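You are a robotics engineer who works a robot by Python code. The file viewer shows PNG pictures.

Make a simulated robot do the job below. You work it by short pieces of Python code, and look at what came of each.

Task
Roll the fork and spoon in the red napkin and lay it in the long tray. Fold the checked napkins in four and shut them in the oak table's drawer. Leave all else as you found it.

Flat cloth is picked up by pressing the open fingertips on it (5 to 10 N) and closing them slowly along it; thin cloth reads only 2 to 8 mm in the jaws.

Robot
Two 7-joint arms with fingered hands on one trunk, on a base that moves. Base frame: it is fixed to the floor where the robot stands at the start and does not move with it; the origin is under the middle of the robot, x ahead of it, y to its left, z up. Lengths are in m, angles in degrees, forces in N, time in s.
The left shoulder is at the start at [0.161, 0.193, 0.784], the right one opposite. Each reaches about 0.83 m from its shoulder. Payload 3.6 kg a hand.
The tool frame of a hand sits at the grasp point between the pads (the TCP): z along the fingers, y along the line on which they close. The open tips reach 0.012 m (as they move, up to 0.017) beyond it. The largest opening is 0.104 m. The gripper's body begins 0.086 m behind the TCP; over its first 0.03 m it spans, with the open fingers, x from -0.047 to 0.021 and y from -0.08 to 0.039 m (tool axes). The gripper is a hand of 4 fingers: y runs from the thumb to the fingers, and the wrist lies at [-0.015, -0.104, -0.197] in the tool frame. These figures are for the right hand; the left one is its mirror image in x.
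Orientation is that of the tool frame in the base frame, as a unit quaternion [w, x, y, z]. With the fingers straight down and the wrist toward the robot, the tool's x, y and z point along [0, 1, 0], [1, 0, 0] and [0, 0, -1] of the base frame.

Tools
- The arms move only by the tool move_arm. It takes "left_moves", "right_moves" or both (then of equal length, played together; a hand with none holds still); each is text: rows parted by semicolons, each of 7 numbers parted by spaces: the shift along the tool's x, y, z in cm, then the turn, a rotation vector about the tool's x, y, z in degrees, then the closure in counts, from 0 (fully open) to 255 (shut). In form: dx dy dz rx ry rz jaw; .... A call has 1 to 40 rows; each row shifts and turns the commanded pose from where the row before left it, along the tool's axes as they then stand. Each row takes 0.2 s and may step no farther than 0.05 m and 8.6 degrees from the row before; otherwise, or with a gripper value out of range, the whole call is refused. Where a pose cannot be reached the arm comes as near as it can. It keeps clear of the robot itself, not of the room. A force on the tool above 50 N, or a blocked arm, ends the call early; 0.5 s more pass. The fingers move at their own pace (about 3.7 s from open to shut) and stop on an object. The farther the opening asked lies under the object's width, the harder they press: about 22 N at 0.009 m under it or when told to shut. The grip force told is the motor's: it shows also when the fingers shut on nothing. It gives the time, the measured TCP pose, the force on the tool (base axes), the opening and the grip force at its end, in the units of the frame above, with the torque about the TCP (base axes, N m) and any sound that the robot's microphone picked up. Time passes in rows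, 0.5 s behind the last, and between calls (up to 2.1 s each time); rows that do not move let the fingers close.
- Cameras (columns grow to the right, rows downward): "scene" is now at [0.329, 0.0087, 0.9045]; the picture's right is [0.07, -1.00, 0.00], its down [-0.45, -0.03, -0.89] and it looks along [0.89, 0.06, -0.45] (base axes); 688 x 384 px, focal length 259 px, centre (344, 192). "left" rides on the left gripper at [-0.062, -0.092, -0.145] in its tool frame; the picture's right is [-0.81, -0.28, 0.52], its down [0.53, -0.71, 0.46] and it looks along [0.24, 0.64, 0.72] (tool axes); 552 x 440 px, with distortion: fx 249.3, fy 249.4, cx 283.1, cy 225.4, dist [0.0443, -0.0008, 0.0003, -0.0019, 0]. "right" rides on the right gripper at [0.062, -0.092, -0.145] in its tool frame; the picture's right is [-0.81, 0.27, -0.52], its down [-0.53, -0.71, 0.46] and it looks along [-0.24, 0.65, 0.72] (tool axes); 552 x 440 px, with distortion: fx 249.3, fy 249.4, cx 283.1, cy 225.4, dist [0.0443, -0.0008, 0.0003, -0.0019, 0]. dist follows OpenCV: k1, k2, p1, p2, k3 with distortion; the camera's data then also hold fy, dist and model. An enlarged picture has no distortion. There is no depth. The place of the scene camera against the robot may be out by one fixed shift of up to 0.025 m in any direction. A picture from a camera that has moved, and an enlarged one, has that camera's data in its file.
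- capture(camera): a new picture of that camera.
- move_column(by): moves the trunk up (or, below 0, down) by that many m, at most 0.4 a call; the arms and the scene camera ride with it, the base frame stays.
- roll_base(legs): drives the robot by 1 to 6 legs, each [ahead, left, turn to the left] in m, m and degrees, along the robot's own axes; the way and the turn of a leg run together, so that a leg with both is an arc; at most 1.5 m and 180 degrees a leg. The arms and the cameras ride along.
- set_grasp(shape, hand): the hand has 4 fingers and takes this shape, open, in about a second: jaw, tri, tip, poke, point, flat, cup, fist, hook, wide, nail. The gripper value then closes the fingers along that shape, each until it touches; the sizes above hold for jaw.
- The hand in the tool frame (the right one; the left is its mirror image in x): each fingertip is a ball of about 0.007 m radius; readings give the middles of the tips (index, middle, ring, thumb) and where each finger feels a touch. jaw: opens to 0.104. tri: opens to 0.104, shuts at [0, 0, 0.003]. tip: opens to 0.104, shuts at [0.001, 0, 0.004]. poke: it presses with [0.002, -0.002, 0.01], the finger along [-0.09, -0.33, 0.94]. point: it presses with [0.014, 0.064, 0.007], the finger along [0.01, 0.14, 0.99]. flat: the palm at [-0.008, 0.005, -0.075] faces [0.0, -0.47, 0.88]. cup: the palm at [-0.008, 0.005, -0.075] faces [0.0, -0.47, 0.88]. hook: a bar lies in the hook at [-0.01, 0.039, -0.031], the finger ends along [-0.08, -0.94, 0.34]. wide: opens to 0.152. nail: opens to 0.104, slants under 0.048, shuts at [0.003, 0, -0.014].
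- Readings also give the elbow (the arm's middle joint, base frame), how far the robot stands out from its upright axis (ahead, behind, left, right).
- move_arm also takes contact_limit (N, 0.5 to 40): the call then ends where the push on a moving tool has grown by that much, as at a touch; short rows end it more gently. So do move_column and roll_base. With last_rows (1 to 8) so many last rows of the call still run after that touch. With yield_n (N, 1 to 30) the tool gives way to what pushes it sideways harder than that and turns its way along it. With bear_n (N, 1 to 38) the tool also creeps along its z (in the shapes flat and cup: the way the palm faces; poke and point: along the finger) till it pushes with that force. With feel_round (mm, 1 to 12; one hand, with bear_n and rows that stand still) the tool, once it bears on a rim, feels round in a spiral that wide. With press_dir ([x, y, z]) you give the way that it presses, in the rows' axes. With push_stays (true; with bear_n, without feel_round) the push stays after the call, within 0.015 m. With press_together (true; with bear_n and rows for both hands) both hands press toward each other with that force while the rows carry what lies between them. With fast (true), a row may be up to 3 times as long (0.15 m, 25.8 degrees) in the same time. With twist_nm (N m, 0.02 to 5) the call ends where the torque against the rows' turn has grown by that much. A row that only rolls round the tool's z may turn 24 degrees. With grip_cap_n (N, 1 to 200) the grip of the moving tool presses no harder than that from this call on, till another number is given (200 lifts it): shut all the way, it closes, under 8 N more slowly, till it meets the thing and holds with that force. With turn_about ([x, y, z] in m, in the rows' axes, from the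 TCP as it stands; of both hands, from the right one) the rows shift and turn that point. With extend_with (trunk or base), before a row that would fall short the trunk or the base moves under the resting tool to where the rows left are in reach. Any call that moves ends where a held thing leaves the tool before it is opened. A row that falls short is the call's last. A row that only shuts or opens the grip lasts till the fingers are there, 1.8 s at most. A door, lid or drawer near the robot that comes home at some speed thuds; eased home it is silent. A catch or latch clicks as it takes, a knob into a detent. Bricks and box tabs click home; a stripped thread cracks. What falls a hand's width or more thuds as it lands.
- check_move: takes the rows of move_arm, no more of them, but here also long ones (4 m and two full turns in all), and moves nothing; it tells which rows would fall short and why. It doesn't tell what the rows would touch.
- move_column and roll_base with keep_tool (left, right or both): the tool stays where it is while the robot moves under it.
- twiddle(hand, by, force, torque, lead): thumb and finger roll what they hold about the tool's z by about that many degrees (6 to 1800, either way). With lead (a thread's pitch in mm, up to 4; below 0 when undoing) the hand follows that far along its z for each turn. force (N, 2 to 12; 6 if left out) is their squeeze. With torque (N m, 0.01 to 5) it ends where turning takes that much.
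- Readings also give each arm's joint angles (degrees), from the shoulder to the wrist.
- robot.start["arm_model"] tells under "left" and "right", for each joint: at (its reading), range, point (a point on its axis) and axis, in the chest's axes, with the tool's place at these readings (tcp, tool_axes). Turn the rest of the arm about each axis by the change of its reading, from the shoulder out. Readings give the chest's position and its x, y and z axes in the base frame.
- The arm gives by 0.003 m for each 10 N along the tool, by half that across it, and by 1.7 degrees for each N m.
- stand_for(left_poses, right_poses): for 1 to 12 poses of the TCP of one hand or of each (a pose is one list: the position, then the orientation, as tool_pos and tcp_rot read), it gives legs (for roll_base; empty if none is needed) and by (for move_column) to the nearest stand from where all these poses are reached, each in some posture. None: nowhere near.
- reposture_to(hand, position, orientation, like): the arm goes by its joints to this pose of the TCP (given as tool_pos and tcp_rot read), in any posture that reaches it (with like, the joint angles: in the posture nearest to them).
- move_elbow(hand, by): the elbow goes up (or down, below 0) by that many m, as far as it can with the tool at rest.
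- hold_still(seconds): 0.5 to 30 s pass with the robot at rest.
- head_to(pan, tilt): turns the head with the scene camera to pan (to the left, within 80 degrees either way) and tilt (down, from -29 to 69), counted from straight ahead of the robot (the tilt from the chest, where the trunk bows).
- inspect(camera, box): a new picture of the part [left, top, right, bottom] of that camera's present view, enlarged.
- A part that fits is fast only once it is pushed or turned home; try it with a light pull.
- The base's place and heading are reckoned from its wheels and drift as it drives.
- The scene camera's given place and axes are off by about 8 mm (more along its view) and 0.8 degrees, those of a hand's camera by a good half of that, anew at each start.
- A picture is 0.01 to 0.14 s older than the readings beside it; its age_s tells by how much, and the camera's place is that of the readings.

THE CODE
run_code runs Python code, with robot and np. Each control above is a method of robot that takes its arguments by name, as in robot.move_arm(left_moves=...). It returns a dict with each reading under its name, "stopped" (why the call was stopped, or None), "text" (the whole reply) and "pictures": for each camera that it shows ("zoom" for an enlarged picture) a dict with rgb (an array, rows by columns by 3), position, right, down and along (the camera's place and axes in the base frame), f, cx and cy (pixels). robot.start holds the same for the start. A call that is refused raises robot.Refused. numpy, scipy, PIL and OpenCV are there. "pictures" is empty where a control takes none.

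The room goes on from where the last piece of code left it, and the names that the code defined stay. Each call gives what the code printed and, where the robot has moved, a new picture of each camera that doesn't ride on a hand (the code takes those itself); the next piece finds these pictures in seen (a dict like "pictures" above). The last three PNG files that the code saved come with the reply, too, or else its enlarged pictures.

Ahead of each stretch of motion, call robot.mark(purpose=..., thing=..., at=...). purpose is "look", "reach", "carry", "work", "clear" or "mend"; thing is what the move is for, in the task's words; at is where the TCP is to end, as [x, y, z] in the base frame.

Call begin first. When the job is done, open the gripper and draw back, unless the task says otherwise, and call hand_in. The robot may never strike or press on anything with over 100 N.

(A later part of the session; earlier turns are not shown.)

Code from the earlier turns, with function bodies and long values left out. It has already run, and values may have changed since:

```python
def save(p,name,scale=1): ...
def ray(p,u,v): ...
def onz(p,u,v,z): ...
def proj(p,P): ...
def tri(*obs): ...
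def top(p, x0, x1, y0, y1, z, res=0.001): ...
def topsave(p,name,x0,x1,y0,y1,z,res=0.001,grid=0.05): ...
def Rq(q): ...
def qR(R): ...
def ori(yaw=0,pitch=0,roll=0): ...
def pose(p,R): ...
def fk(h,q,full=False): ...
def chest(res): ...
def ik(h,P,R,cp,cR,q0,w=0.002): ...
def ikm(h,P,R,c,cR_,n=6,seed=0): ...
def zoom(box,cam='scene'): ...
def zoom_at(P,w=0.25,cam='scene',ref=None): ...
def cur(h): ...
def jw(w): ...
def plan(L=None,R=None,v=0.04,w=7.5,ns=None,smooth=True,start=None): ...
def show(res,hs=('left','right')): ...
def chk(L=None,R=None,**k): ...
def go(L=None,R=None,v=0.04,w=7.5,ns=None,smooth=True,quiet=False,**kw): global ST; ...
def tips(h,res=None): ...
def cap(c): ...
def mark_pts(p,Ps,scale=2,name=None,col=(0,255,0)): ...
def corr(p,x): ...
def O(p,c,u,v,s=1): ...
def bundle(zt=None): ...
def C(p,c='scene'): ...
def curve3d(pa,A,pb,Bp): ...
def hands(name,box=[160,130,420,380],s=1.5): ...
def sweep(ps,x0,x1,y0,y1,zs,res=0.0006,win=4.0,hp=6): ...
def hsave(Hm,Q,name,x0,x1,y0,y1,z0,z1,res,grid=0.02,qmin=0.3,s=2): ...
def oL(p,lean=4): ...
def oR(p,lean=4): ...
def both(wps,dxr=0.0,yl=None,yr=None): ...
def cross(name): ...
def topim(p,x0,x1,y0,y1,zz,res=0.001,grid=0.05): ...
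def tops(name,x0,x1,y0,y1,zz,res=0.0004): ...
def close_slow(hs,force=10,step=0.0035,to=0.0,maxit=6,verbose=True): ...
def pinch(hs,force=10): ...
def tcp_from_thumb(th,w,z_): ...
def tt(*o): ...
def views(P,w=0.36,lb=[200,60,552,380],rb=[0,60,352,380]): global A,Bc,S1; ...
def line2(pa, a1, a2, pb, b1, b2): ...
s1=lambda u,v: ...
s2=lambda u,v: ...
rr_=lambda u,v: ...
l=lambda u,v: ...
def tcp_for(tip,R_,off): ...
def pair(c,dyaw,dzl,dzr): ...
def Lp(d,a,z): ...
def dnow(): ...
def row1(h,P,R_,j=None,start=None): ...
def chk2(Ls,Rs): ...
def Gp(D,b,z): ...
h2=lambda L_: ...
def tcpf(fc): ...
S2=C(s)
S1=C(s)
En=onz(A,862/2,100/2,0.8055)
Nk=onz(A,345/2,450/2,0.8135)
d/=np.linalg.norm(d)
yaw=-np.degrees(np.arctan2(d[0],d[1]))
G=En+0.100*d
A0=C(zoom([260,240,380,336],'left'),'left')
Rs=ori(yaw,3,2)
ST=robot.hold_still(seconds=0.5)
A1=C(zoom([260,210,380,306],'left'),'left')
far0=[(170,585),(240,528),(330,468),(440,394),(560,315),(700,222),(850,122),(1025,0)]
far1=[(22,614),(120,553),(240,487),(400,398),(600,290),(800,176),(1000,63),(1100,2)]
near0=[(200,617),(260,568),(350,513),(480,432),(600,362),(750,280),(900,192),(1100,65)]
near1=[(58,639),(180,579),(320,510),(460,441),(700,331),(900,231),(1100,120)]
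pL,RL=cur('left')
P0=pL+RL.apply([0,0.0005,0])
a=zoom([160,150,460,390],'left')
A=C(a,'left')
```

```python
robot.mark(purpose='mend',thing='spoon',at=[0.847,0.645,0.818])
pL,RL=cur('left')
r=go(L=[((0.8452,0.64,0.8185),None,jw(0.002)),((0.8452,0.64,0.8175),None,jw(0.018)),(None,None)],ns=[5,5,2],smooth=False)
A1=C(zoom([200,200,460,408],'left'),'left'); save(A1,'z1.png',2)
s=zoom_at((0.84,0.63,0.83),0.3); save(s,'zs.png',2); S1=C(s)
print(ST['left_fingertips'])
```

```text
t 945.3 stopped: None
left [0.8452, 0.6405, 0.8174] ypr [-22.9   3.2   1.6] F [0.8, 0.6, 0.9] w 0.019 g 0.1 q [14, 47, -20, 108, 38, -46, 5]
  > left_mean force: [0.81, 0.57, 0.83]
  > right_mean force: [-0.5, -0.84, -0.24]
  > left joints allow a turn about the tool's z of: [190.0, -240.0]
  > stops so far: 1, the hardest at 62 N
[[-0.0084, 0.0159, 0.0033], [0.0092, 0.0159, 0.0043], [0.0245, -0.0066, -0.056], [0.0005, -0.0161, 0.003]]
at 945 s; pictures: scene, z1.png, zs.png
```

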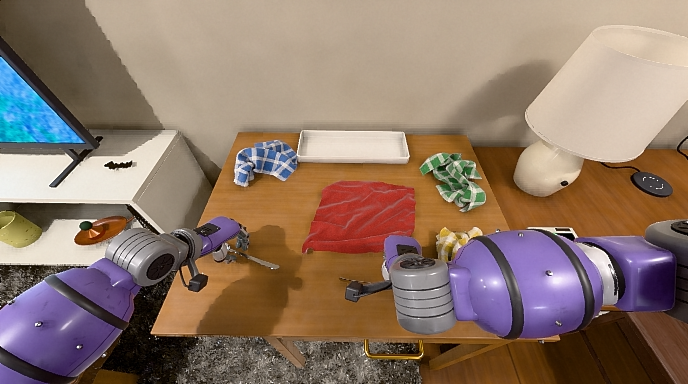

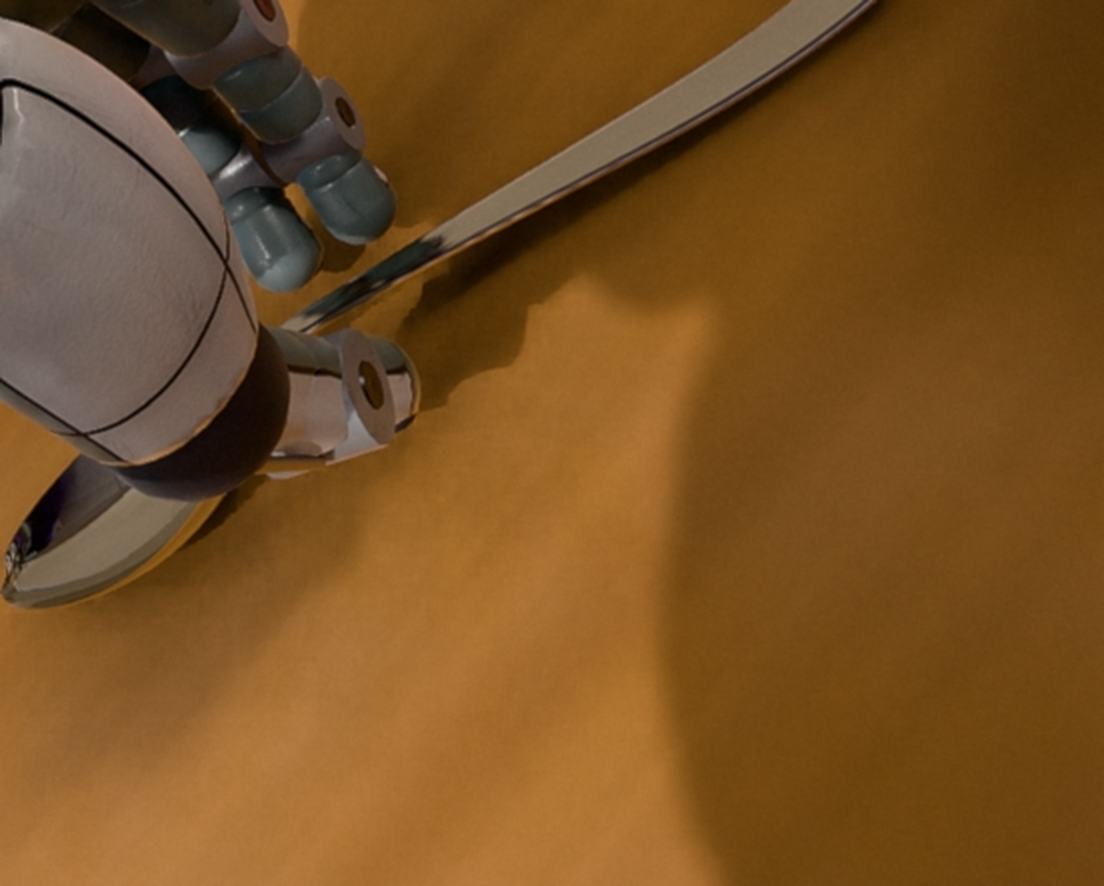

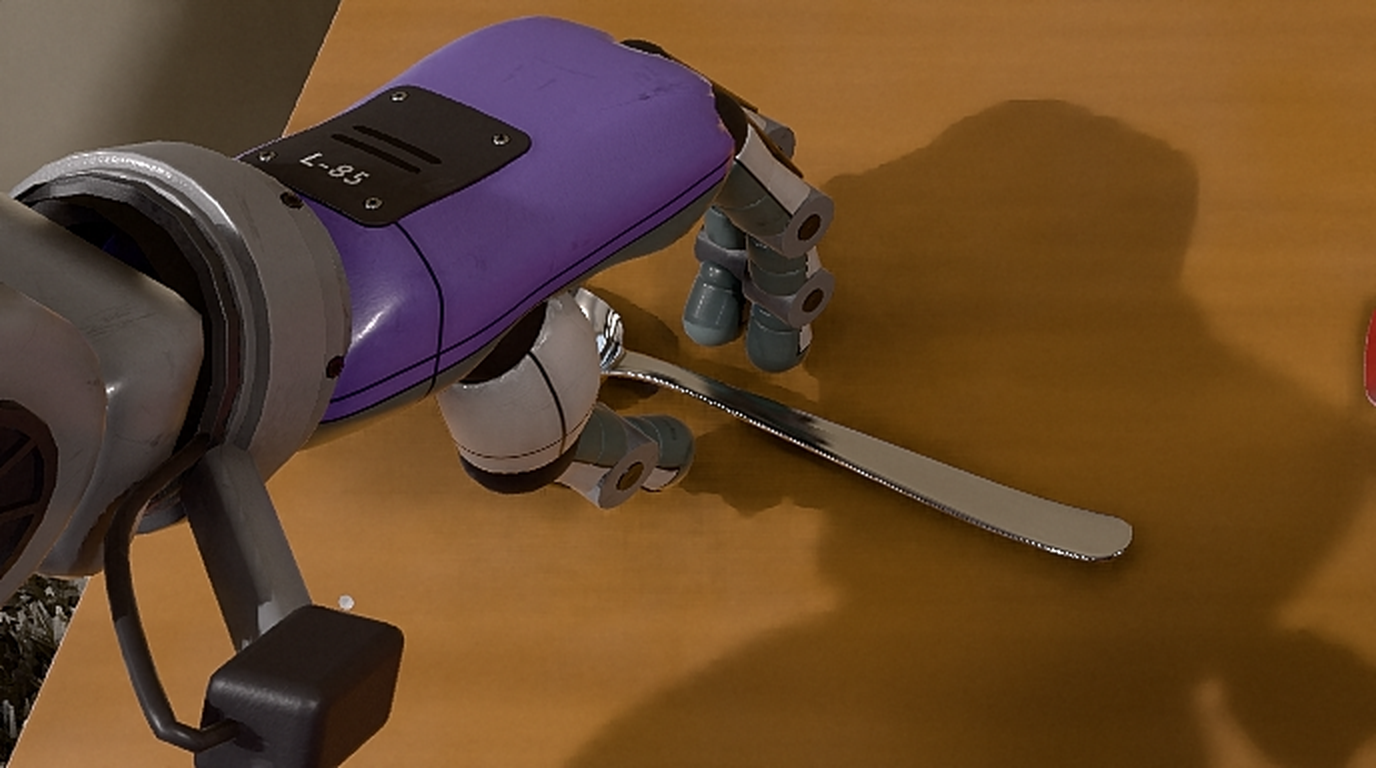

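```python
En=onz(S1,1128/2,545/2,0.8055); Nk=onz(S1,614/2,359/2,0.8125); d=(Nk-En); d[2]=0; print(En,Nk,np.linalg.norm(d)); d/=np.linalg.norm(d)
yaw=-np.degrees(np.arctan2(d[0],d[1]))
M=onz(A1,360/2,287/2,0.8145); pL,RL=cur('left'); print(yaw,M,RL.inv().apply(M-pL))
G=M+d*(((Nk-M)@d)-0.0205); print(G)
Rs=ori(yaw,3,3); P0=np.array([G[0],G[1],0.8179])
r=go(L=[(P0,Rs,jw(0.016)),(None,None,jw(0.010)),(None,None,255),(None,None,255)],ns=[3,2,4,3],smooth=False,grip_cap_n=7)
print(ST['left_fingertips'])
```

```text
[0.8124 0.5409 0.8055] [0.8539 0.6646 0.8125] 0.1305551221819335
-18.549579412834703 [0.8437 0.6371 0.8145] [-0.0038 -0.0002  0.0028]
[0.8465 0.6455 0.8145]
t 949.0 stopped: None
left [0.8467, 0.6457, 0.8177] ypr [-18.5   3.    3.4] F [0.5, 0.8, 0.5] w 0.0092 g 6.7 q [12, 45, -18, 109, 30, -49, 10]
  > left_mean force: [0.64, 0.73, 0.47]
  > left_touch: [[-0.0091, 0.0037, 0.0041], [0.0092, 0.0026, 0.0027], -, [0.0002, -0.0018, 0.0013]]
  > right_mean force: [-0.49, -0.84, -0.26]
  > left joints allow a turn about the tool's z of: [200.0, -240.0]
  > stops so far: 1, the hardest at 62 N
[[-0.0081, 0.0099, 0.0032], [0.0091, 0.0097, 0.0023], [0.0249, -0.0052, -0.0654], [0.0006, -0.0079, 0.0013]]
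at 949 s; pictures: scene
```

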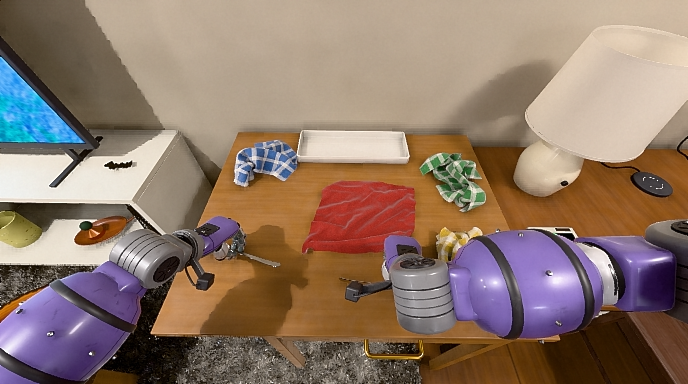

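```python
ps=[onz(S2,u/2,v/2,z_) for (u,v),z_ in [((400,316),0.8125),((520,333),0.813),((640,354),0.8135),((740,370),0.814)]]
print(np.round(ps,4))
b=zoom([100,220,380,440],'right'); Bc=C(b,'right')
pr=[onz(Bc,u/2,v/2,z_) for (u,v),z_ in [((300,185),0.8125),((450,265),0.8133),((610,350),0.814)]]
print(np.round(pr,4))
pr=np.array(pr); k=np.polyfit(pr[:,1],pr[:,0],1); yawf=-np.degrees(np.arctan(k[0])); xf=np.polyval(k,0.308)-0.0008; print(yawf,xf)
Rf=ori(yawf,-3,0); F0=np.array([xf,0.308,0.8128])
robot.mark(purpose='reach',thing='fork',at=F0.round(3).tolist())
r=go(R=[(F0+[0,0,0.02],Rf,jw(0.022)),(F0,Rf,jw(0.018)),(None,None,jw(0.006)),(None,None,255),(None,None,255)],ns=[2,3,3,2,3],smooth=False,grip_cap_n=12)
print(ST['right_fingertips'],ST['left_fingertips'],ST['left_gripper_width'])
b=zoom([100,180,380,404],'right'); save(b,'zr.png',2)
```

```text
[[0.7785 0.3573 0.8125]
 [0.7751 0.3348 0.813 ]
 [0.771  0.3125 0.8135]
 [0.7678 0.2941 0.814 ]]
[[0.7777 0.3603 0.8125]
 [0.7725 0.3283 0.8133]
 [0.7668 0.2915 0.814 ]]
-9.013208318087294 0.7685678878838201
t 952.9 stopped: None
right [0.7687, 0.3082, 0.8123] ypr [-8.9 -2.8  0. ] F [-0.6, -0.9, -0.3] w 0.0074 g 12.3 q [68, 37, -104, 120, 10, -86, 107]
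  > left_mean force: [0.63, 0.72, 0.71]
  > left_touch: [[-0.0079, 0.0038, 0.0049], [0.0085, 0.003, 0.0031], -, [-0.0005, -0.0016, 0.002]]
  > right_mean force: [-0.63, -0.85, -0.19]
  > right_touch: [[0.0059, 0.0041, 0.0032], [-0.0111, 0.0028, 0.0018], [-0.0257, 0.0007, -0.0004], [0.0011, 0.0015, 0.0028]]
  > right joints allow a turn about the tool's z of: [80.0, -90.0]
  > stops so far: 1, the hardest at 62 N
[[0.0061, 0.0088, 0.003], [-0.0112, 0.0085, 0.0026], [-0.0285, 0.0076, 0.001], [0.0009, -0.0049, 0.0011]] [[-0.0081, 0.0099, 0.0032], [0.0091, 0.0097, 0.0023], [0.0246, -0.0047, -0.0664], [0.0011, -0.0078, 0.0018]] 0.0085
at 953 s; pictures: scene, zr.png
```

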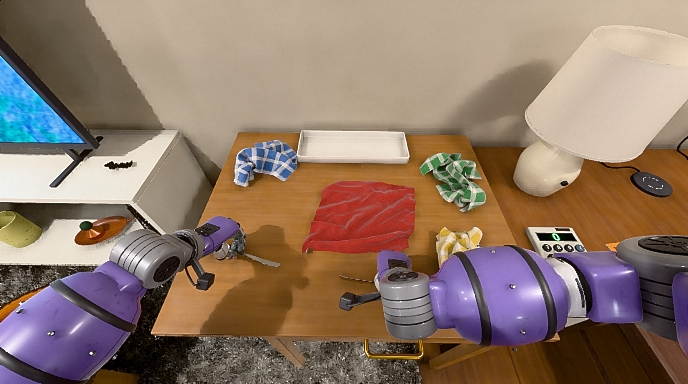

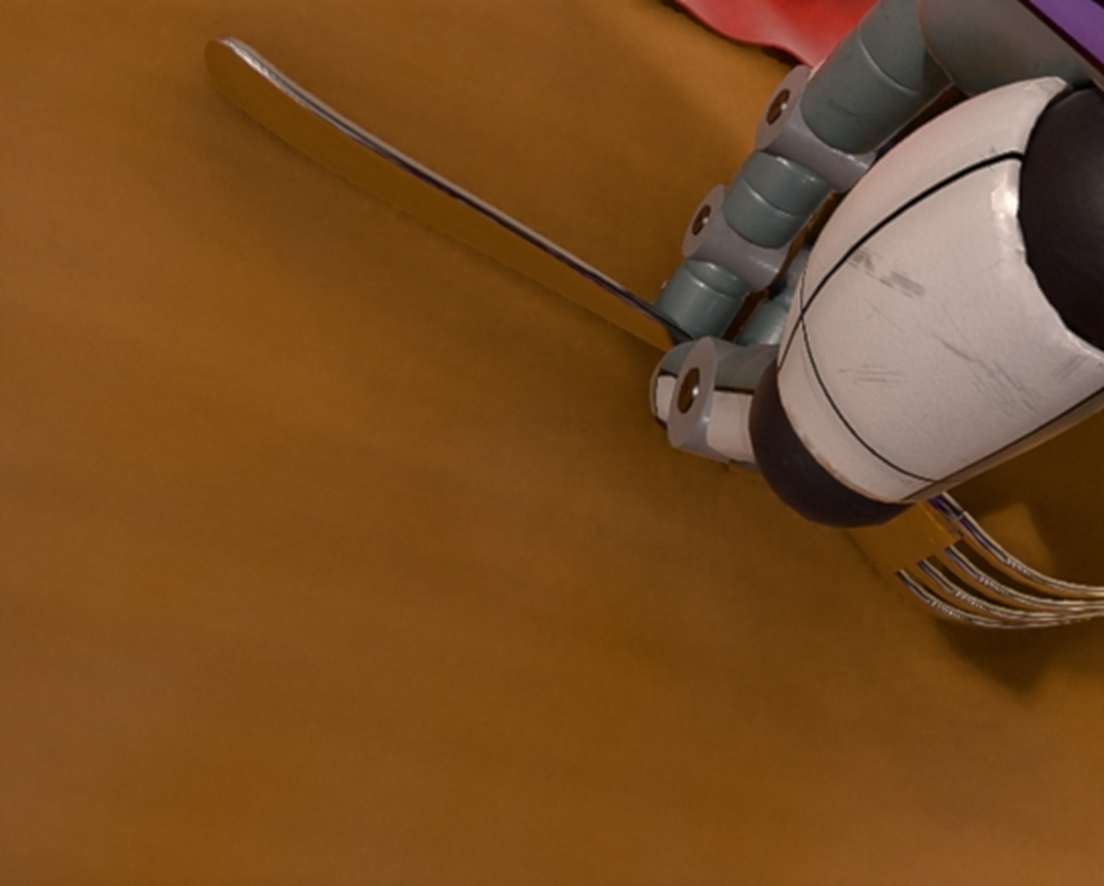

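```python
pL,RL=cur('left'); pR,RR=cur('right')
robot.mark(purpose='carry',thing='spoon',at=[0.96,0.342,0.822])
Rs2=ori(-18.5,3,5)
r=go(L=[(pL+[0,0,-0.0008],Rs2),(None,None),(pL+[0,0,0.008],None),(pL+[0,0,0.022],None)],R=[(pR+[0,0,0.008],None),(pR+[0,0,0.03],None),((0.785,0.25,0.89),None),((0.80,0.19,0.92),ori(-9,0,5))],ns=[2,2,3,2])
print(ST['left_fingertips'])
A1=C(zoom([200,200,460,408],'left'),'left'); save(A1,'z1.png',2)
```

```text
t 955.2 stopped: stopped in row 9 (left hand): the held thing left the tool; the commanded pose is now the measured one
left [0.8466, 0.6455, 0.84] ypr [-18.5   3.    4.8] F [0.5, 0.5, 0.5] w 0.0 g 0.8 q [12, 46, -17, 113, 30, -53, 12]
right [0.7998, 0.1898, 0.9203] ypr [-9.1 -0.1  4.8] F [-0.8, -0.8, -0.7] w 0.0055 g 11.9 q [79, 68, -98, 136, 20, -71, 96]
  > right_touch: [[0.0059, 0.0043, 0.0035], [-0.0111, 0.0028, 0.003], [-0.0256, 0.0006, -0.0005], [0.0001, 0.0007, 0.002]]
  > left joints allow a turn about the tool's z of: [200.0, -240.0]
  > right joints allow a turn about the tool's z of: [90.0, -50.0]
  > stops so far: 1, the hardest at 62 N
  > stopped in row 9 (left hand): the held thing left the tool; the commanded pose is now the measured one
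[[-0.0089, 0.0057, 0.004], [0.0092, 0.005, 0.0042], [0.0249, -0.008, -0.0558], [-0.0004, -0.0073, 0.0021]]
at 955 s; pictures: scene, z1.png
```

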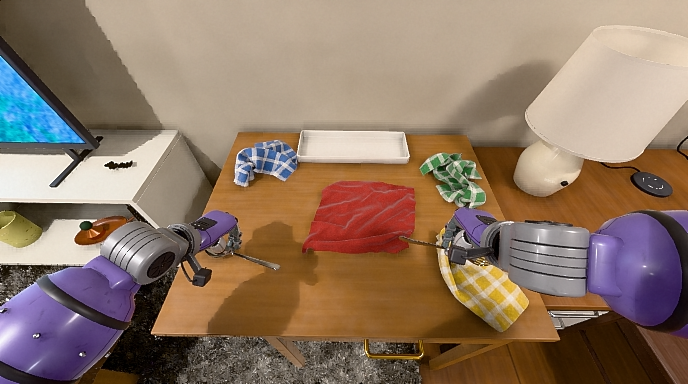

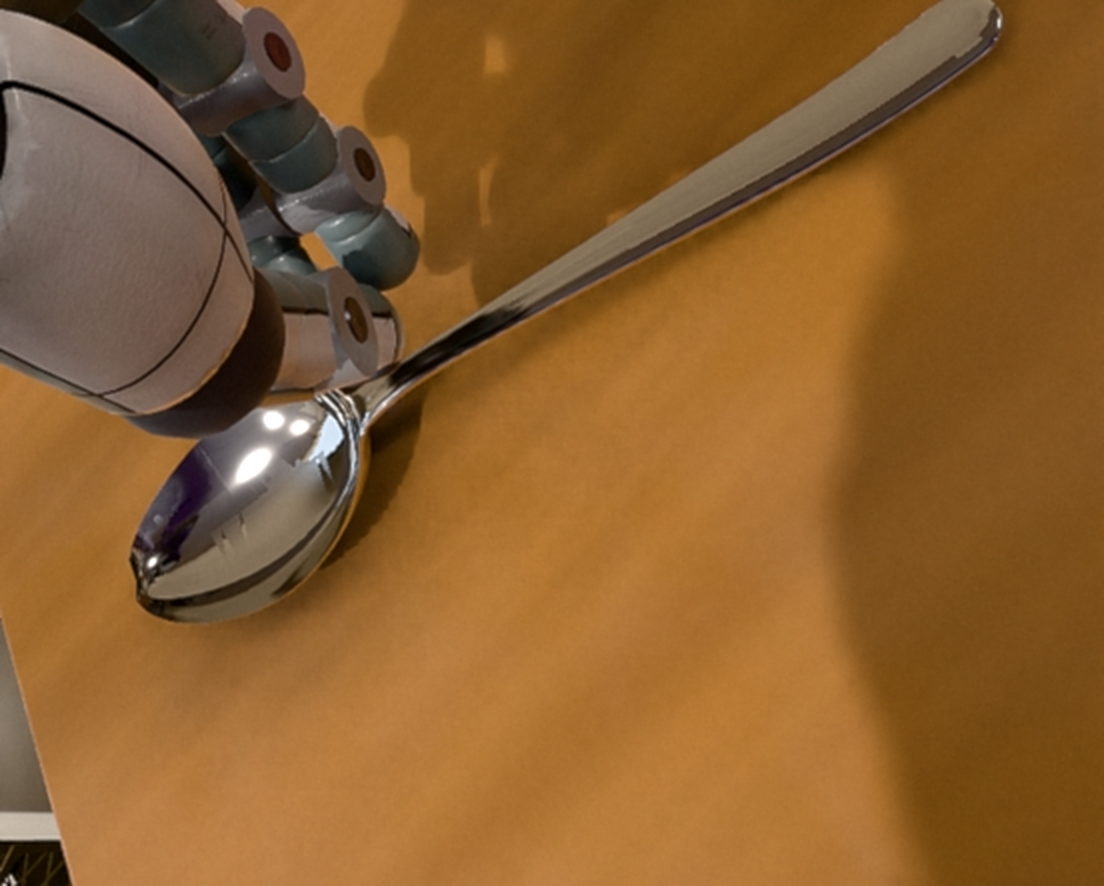

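```python
Tp=onz(A1,138/2,592/2,0.8125); Nk=onz(A1,362/2,410/2,0.8125); En=onz(A1,992/2,10/2,0.8055)
d=Tp-En; d[2]=0; d/=np.linalg.norm(d); yaw=-np.degrees(np.arctan2(d[0],d[1])); n=np.array([d[1],-d[0],0])
Bc_=Nk+0.029*d; print(Tp,Nk,En,yaw,Bc_,np.linalg.norm(Tp-Nk))
Rs=ori(yaw,-10,0)
FC=Bc_+n*0.030; FC[2]=0.8088      # finger centres
P0=tcp_for(FC,Rs,[0,0.017,0.0038]); print(P0,'thumb',P0+Rs.apply([0,-0.0175,0.0025]))
robot.mark(purpose='mend',thing='spoon',at=P0.round(3).tolist())
r=go(L=[(P0+[0,0,0.024],Rs,jw(0.021)),(P0,Rs,jw(0.021))],ns=[6,5],smooth=False,contact_limit=3)
A1=C(zoom([200,180,460,388],'left'),'left'); save(A1,'z1.png',2)
s=zoom_at((0.86,0.66,0.83),0.25); save(s,'zs.png',2); S1=C(s)
print(tips('left'))
```

```text
[0.8592 0.723  0.8125] [0.847  0.6631 0.8125] [0.8107 0.5424 0.8055] -15.057691030987636 [0.8546 0.6912 0.8125] 0.061070437250595376
[0.868  0.6875 0.8155] thumb [0.8509 0.6921 0.8161]
t 958.5 stopped: None
left [0.8684, 0.6873, 0.8161] ypr [-15.   -9.8   0.1] F [0.8, 0.7, 0.5] w 0.0218 g 0.0 q [26, 45, -21, 96, 43, -62, 5]
  > right_touch: [[0.0073, 0.0039, 0.0027], [-0.0103, 0.0019, 0.0031], -, [0.001, 0.0014, 0.0035]]
  > left joints allow a turn about the tool's z of: [100.0, -170.0]
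  > stops so far: 1, the hardest at 62 N
[[0.8816 0.6741 0.8098]
 [0.8864 0.6906 0.8099]
 [0.8774 0.7101 0.8725]
 [0.8508 0.6923 0.8164]]
at 959 s; pictures: scene, z1.png, zs.png
```

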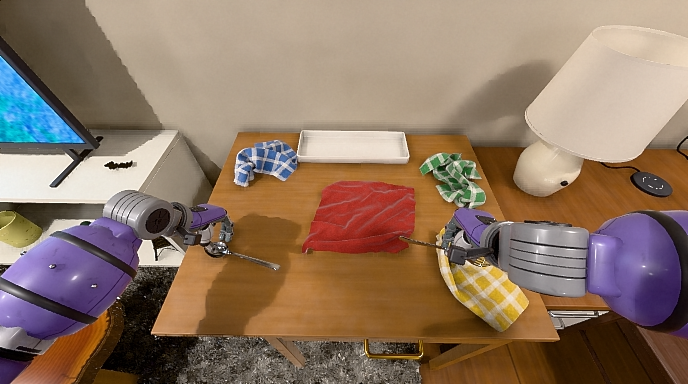

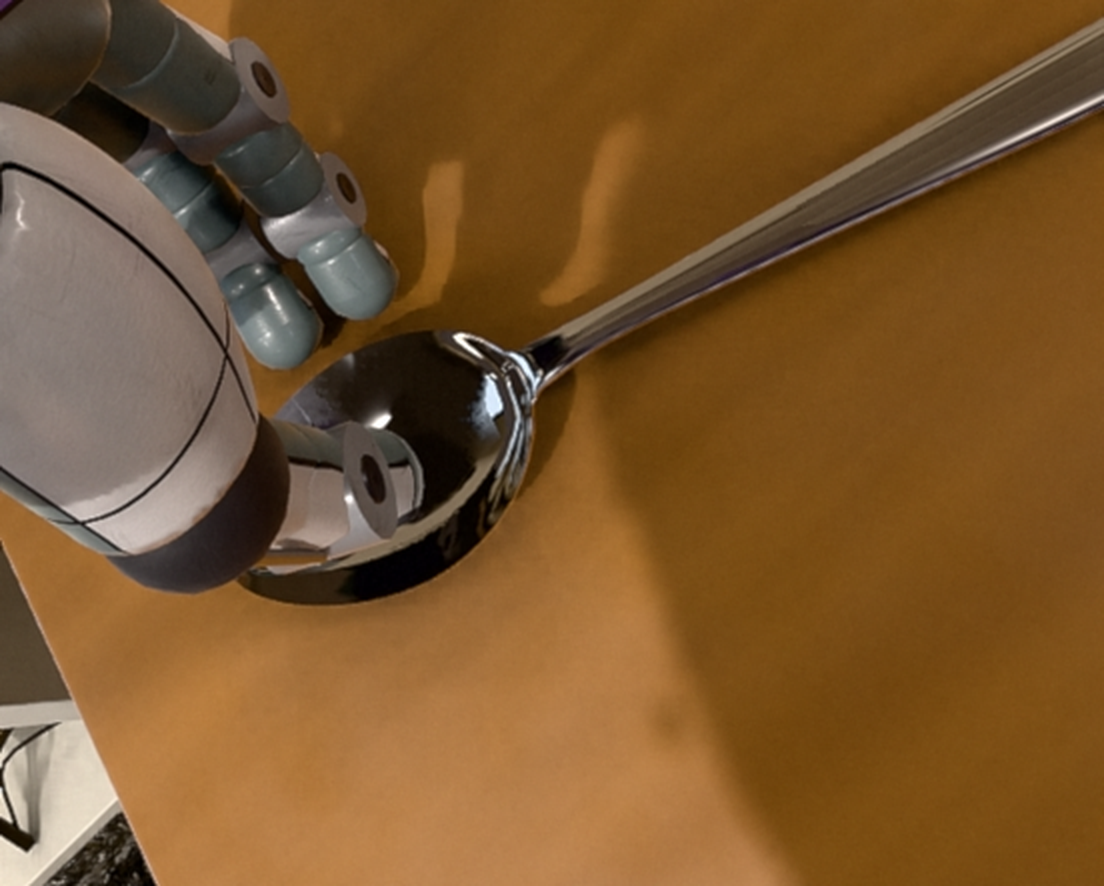

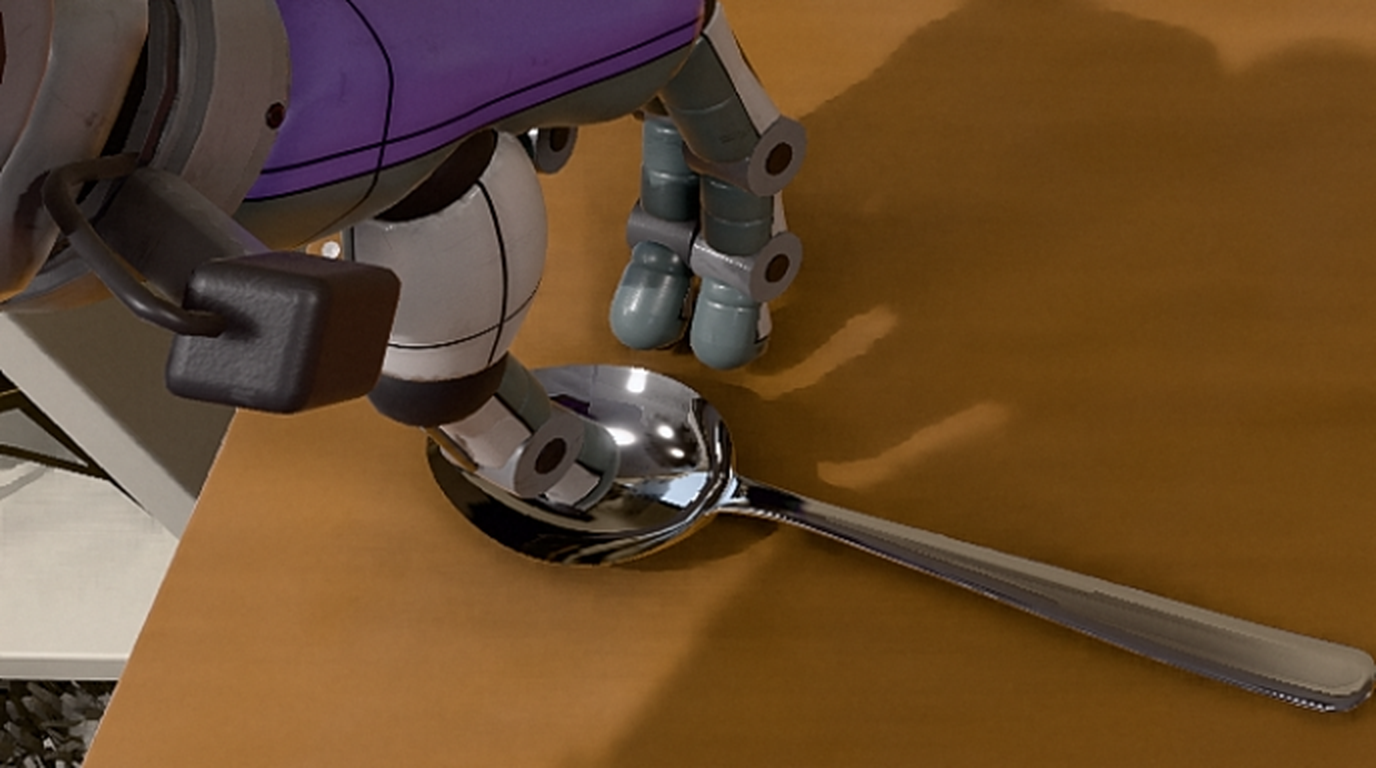

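```python
pL,RL=cur('left'); P1=np.array([pL[0],pL[1],0.8128])
r=go(L=[(pL+[0,0,-0.0012],None,jw(0.018)),(P1,None,jw(0.002)),(None,None,255),(None,None,255)],ns=[2,7,2,3],smooth=False,grip_cap_n=14)
print(ST['left_fingertips'])
A1=C(zoom([200,180,460,388],'left'),'left'); save(A1,'z1.png',2)
s=zoom_at((0.86,0.66,0.83),0.25); save(s,'zs.png',2); S1=C(s)
```

```text
t 962.0 stopped: None
left [0.8689, 0.6868, 0.8137] ypr [-14.9  -9.8   0.2] F [1.4, 0.2, 3.8] w 0.0063 g 14.3 q [26, 45, -21, 96, 43, -62, 4]
  > left_mean force: [1.46, 0.2, 3.36]
  > left_touch: [[-0.0072, 0.0039, 0.0031], [0.0078, 0.0031, 0.0029], -, [0.0018, -0.0009, 0.0068]]
  > right_mean force: [-0.56, -0.8, -0.65]
  > right_touch: [[0.0062, 0.0047, 0.0023], [-0.0094, 0.0031, 0.0016], [-0.025, -0.0001, -0.0002], [-0.0005, 0.0009, 0.003]]
  > left joints allow a turn about the tool's z of: [100.0, -170.0]
  > stops so far: 1, the hardest at 62 N
[[-0.0082, 0.0079, 0.0031], [0.0096, 0.0075, 0.0018], [0.0253, -0.0049, -0.0667], [-0.0005, -0.0023, -0.0001]]
at 962 s; pictures: scene, z1.png, zs.png
```

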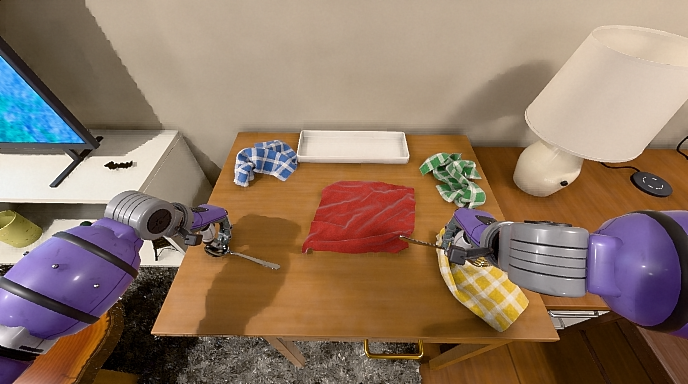

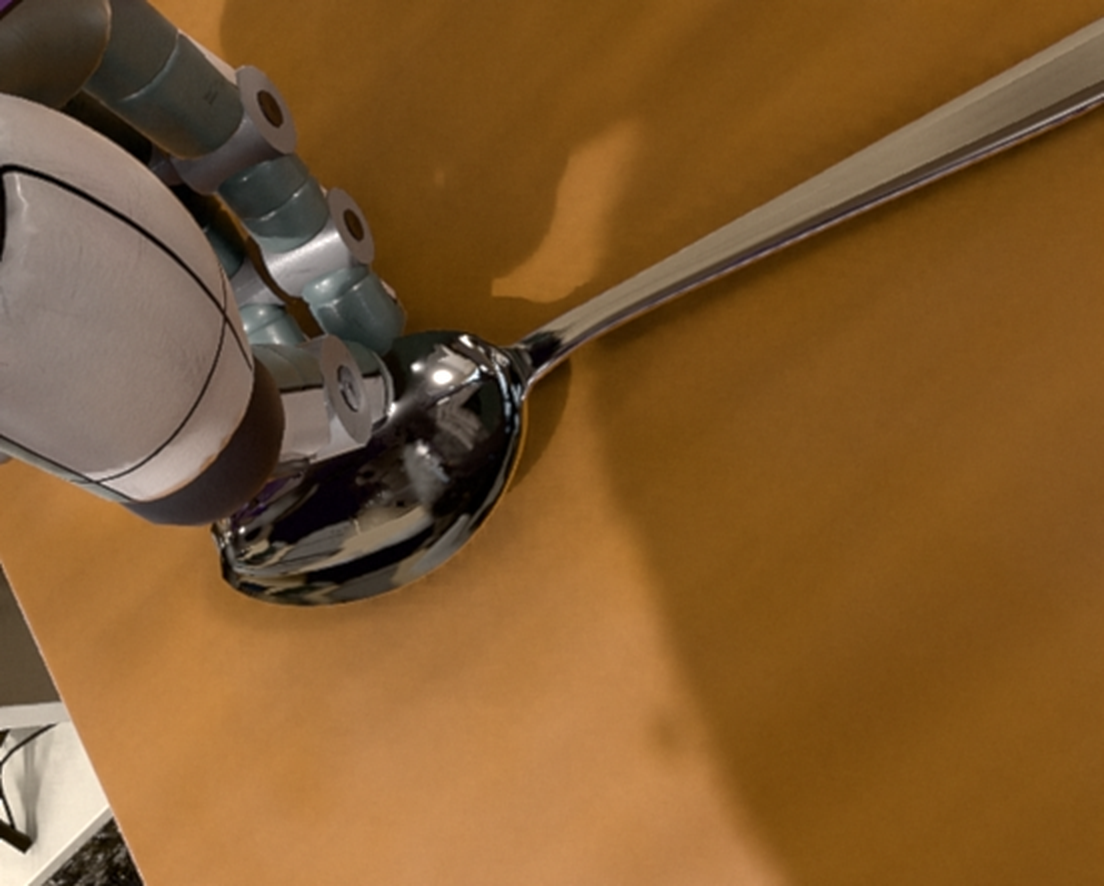

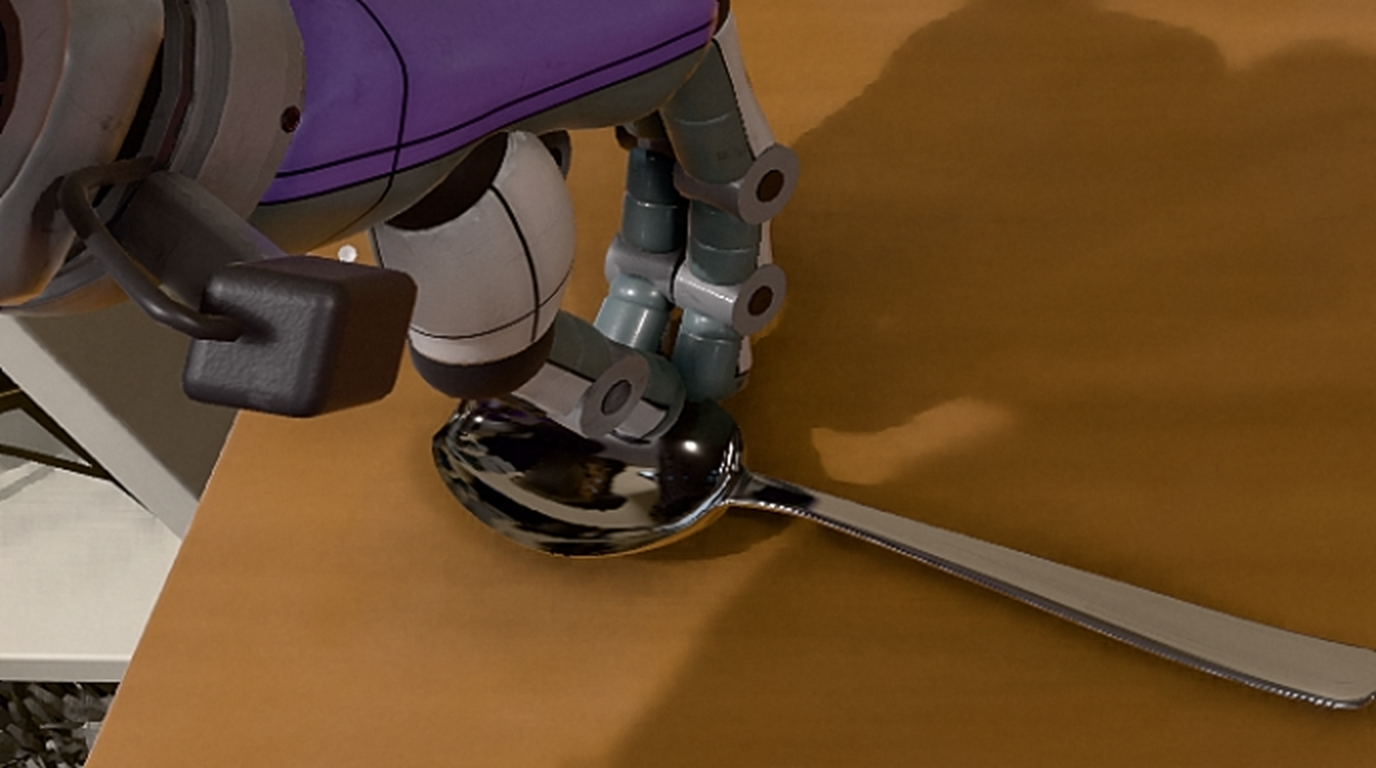

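```python
Rs=ori(yaw,-2,0)
TH=Bc_-n*0.007; TH[2]=0.8112
def tcp_th(TH,w): return tcp_for(TH,Rs,[0,-(w/2+0.007),0.0025])
r=go(L=[(cur('left')[0]+[0,0,0.003],None,jw(0.024)),(tcp_th(TH+[0,0,0.007],0.028),Rs,jw(0.028)),(tcp_th(TH,0.028),Rs,jw(0.028)),(None,None)],ns=[7,3,4,2],smooth=False)
print(tips('left'))
A1=C(zoom([200,180,460,388],'left'),'left'); save(A1,'z1.png',2)
s=zoom_at((0.86,0.66,0.83),0.25); save(s,'zs.png',2); S1=C(s)
```

```text
t 966.2 stopped: None
left [0.868, 0.688, 0.8144] ypr [-15.   -2.2  -0.3] F [0.2, 0.8, 7.8] w 0.0274 g 0.0 q [20, 46, -18, 99, 43, -52, 4]
  > left_mean force: [0.05, 0.76, 7.1]
  > left_touch: [-, -, -, [0.0038, -0.0244, 0.012]]
  > right_mean force: [-0.46, -0.82, -0.7]
  > right_touch: [[0.0063, 0.0036, 0.0027], [-0.0093, 0.002, 0.0024], [-0.0253, -0.0012, 0.0003], [0.0007, 0.0005, 0.003]]
  > left joints allow a turn about the tool's z of: [160.0, -210.0]
  > stops so far: 1, the hardest at 62 N
[[0.8855 0.6741 0.8099]
 [0.8905 0.6901 0.8095]
 [0.8699 0.7135 0.8708]
 [0.8464 0.694  0.8119]]
at 966 s; pictures: scene, z1.png, zs.png
```

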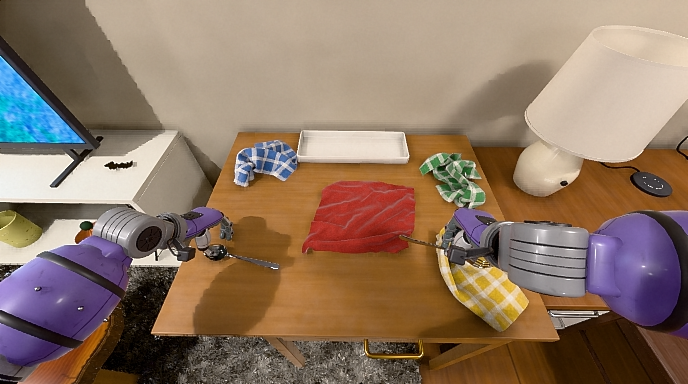

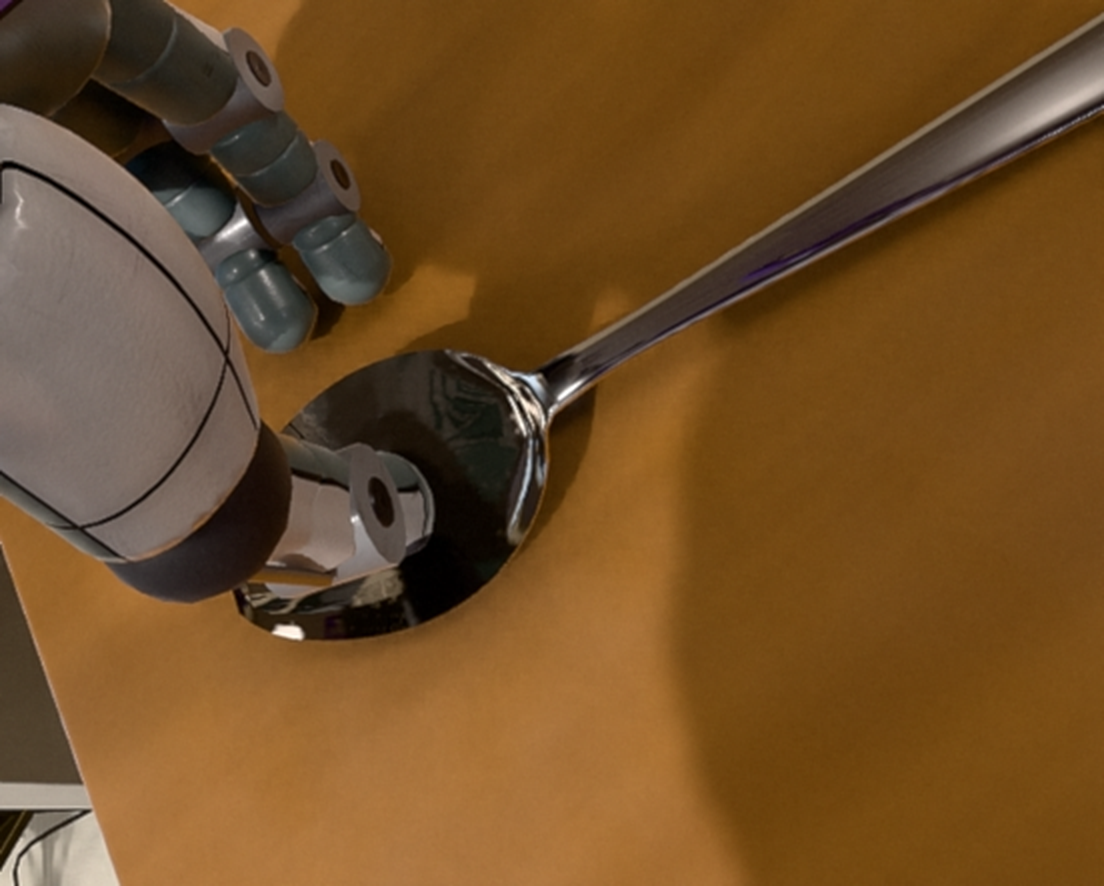

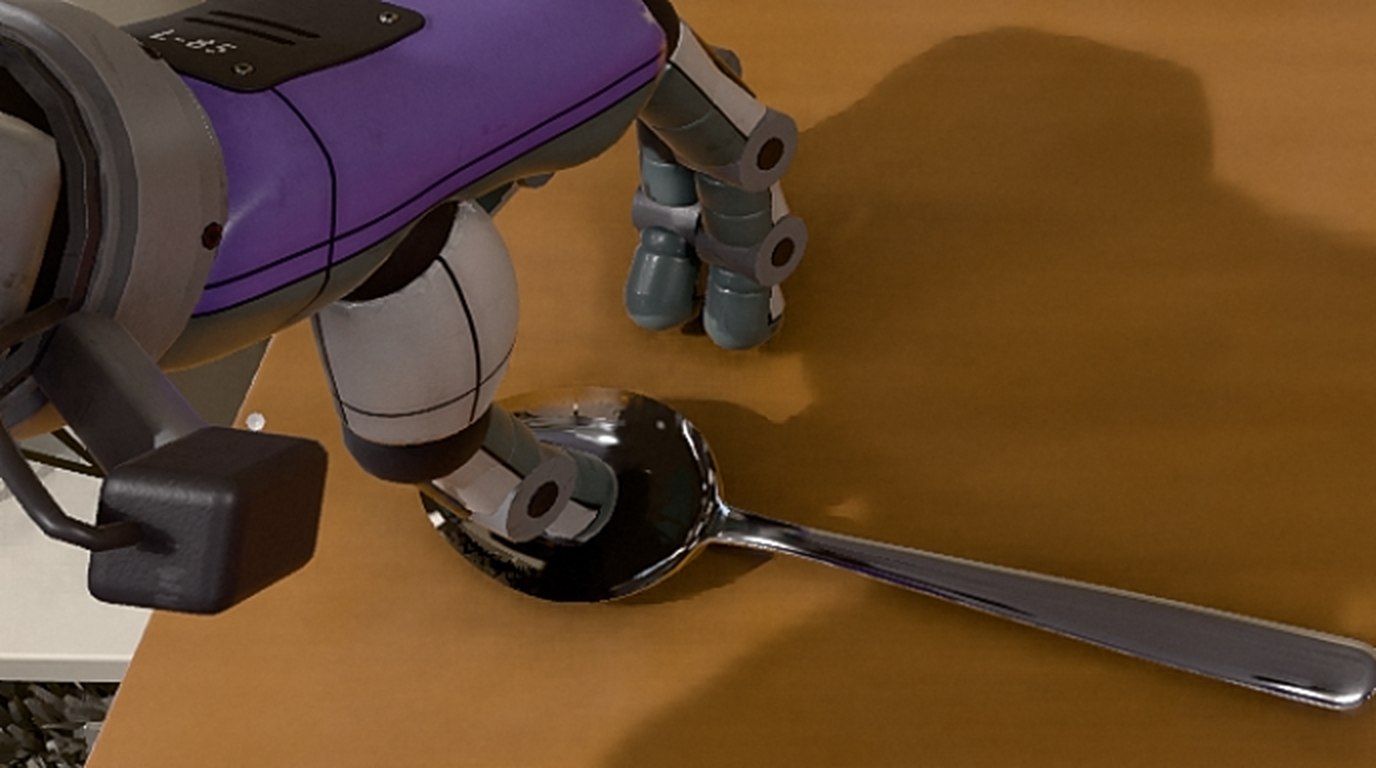

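```python
TH2=TH+[-0.0008,0.0002,0.0016]
r=go(L=[(tcp_th(TH2,0.024),Rs,jw(0.024)),(tcp_th(TH2,0.008),Rs,jw(0.008)),(None,None)],ns=[2,8,2],smooth=False,grip_cap_n=10)
print(ST['left_fingertips'])
A1=C(zoom([200,180,460,388],'left'),'left'); save(A1,'z1.png',2)
s=zoom_at((0.86,0.66,0.83),0.25); save(s,'zs.png',2); S1=C(s)
```

```text
t 968.9 stopped: None
left [0.8586, 0.6897, 0.8143] ypr [-15.   -1.7  -0.1] F [1.8, 0.6, 4.4] w 0.0104 g 4.9 q [17, 47, -16, 101, 42, -51, 5]
  > left_mean force: [1.68, 0.49, 3.94]
  > left_touch: [[-0.0068, 0.0067, 0.0021], [0.0079, 0.0071, 0.0029], -, [0.0023, -0.0061, 0.009]]
  > right_mean force: [-0.45, -0.8, -0.71]
  > right_touch: [[0.0056, 0.0042, 0.003], [-0.01, 0.0025, 0.0035], [-0.0272, -0.001, 0.0005], [-0.0004, 0.0003, 0.0028]]
  > left joints allow a turn about the tool's z of: [170.0, -220.0]
  > stops so far: 1, the hardest at 62 N
[[-0.0087, 0.0134, 0.0038], [0.0087, 0.0122, 0.0034], [0.025, -0.0061, -0.0612], [-0.0007, -0.0063, 0.0005]]
at 969 s; pictures: scene, z1.png, zs.png
```

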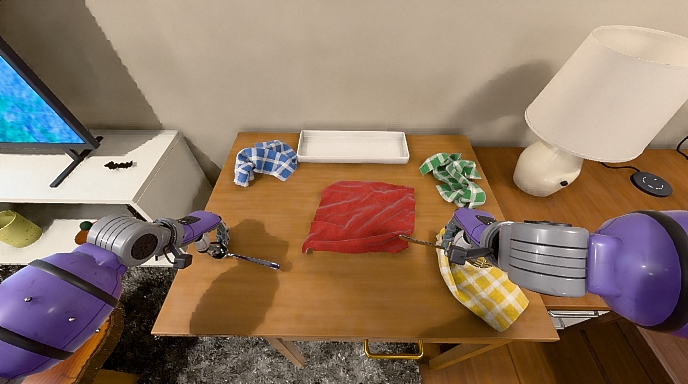

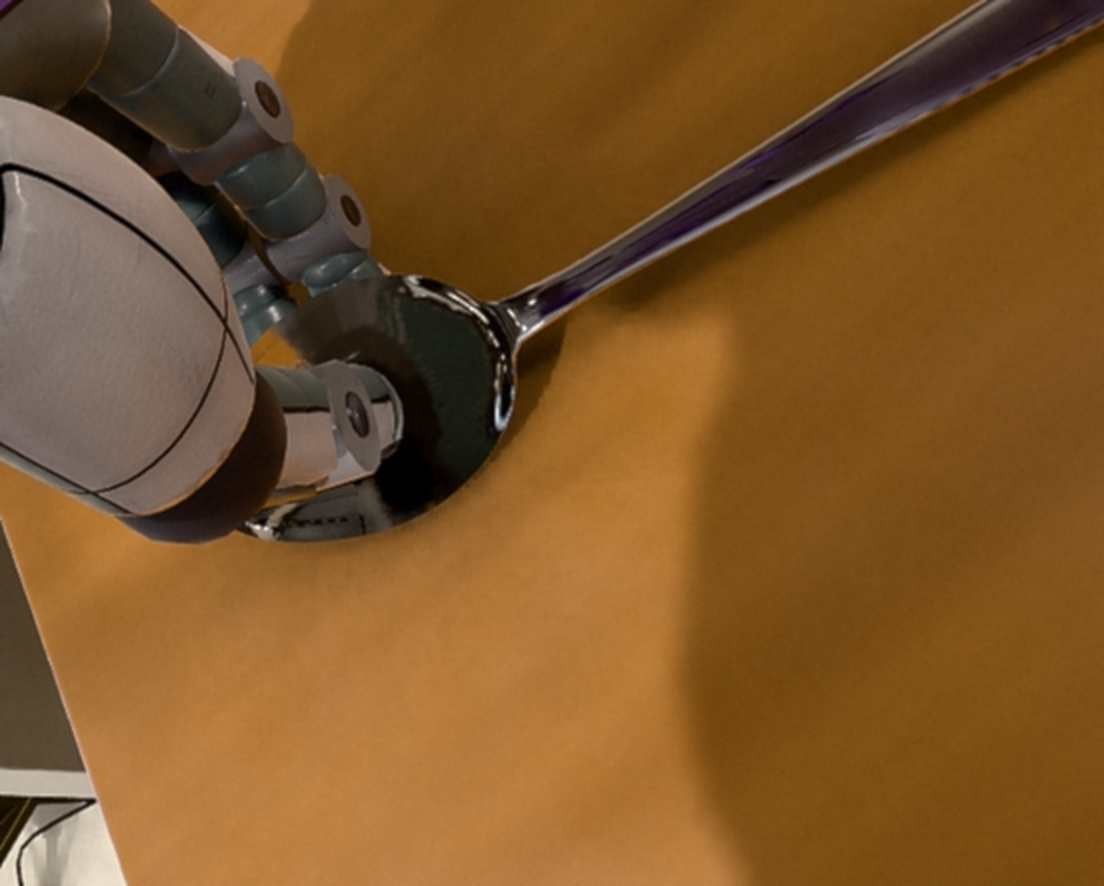

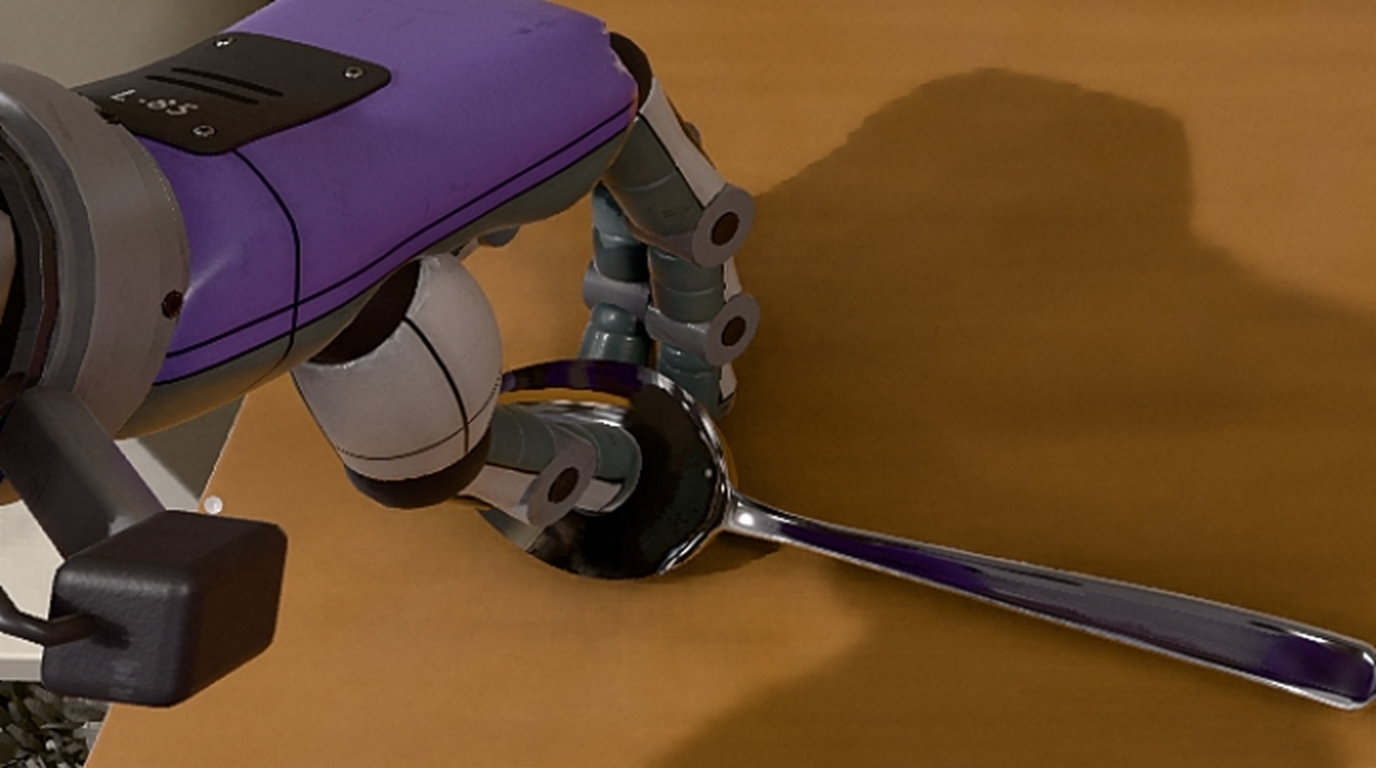

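```python
pL,RL=cur('left')
robot.mark(purpose='carry',thing='spoon',at=[0.966,0.39,0.825])
r=go(L=[(pL+[0,0,0.001],None,255),(pL+[0,0,0.010],None,255),(pL+[0,0,0.035],ori(yaw,-8,0),255)],ns=[3,5,4],smooth=False,grip_cap_n=16)
print(ST['left_fingertips'])
A1=C(zoom([200,150,500,390],'left'),'left'); save(A1,'z1.png',2)
s=zoom_at((0.85,0.63,0.84),0.3); save(s,'zs.png',2); S1=C(s)
```

```text
t 971.7 stopped: None
left [0.8572, 0.6908, 0.8467] ypr [-15.4  -8.3   0.3] F [0.7, 0.6, 0.0] w 0.005 g 16.6 q [23, 49, -18, 104, 45, -64, 7]
  > left_touch: [[-0.0076, 0.0053, 0.0046], [0.008, 0.0035, 0.0027], -, [-0.0015, 0.0018, 0.0031]]
  > right_touch: [[0.006, 0.0043, 0.003], [-0.0109, 0.0019, 0.0031], [-0.0254, -0.0013, -0.0002], [-0.0001, -0.0002, 0.0033]]
  > left joints allow a turn about the tool's z of: [170.0, -210.0]
  > stops so far: 1, the hardest at 62 N
[[-0.0085, 0.0087, 0.0027], [0.0076, 0.0076, 0.0027], [0.0255, -0.0048, -0.0645], [-0.0015, -0.0028, 0.0011]]
at 972 s; pictures: scene, z1.png, zs.png
```

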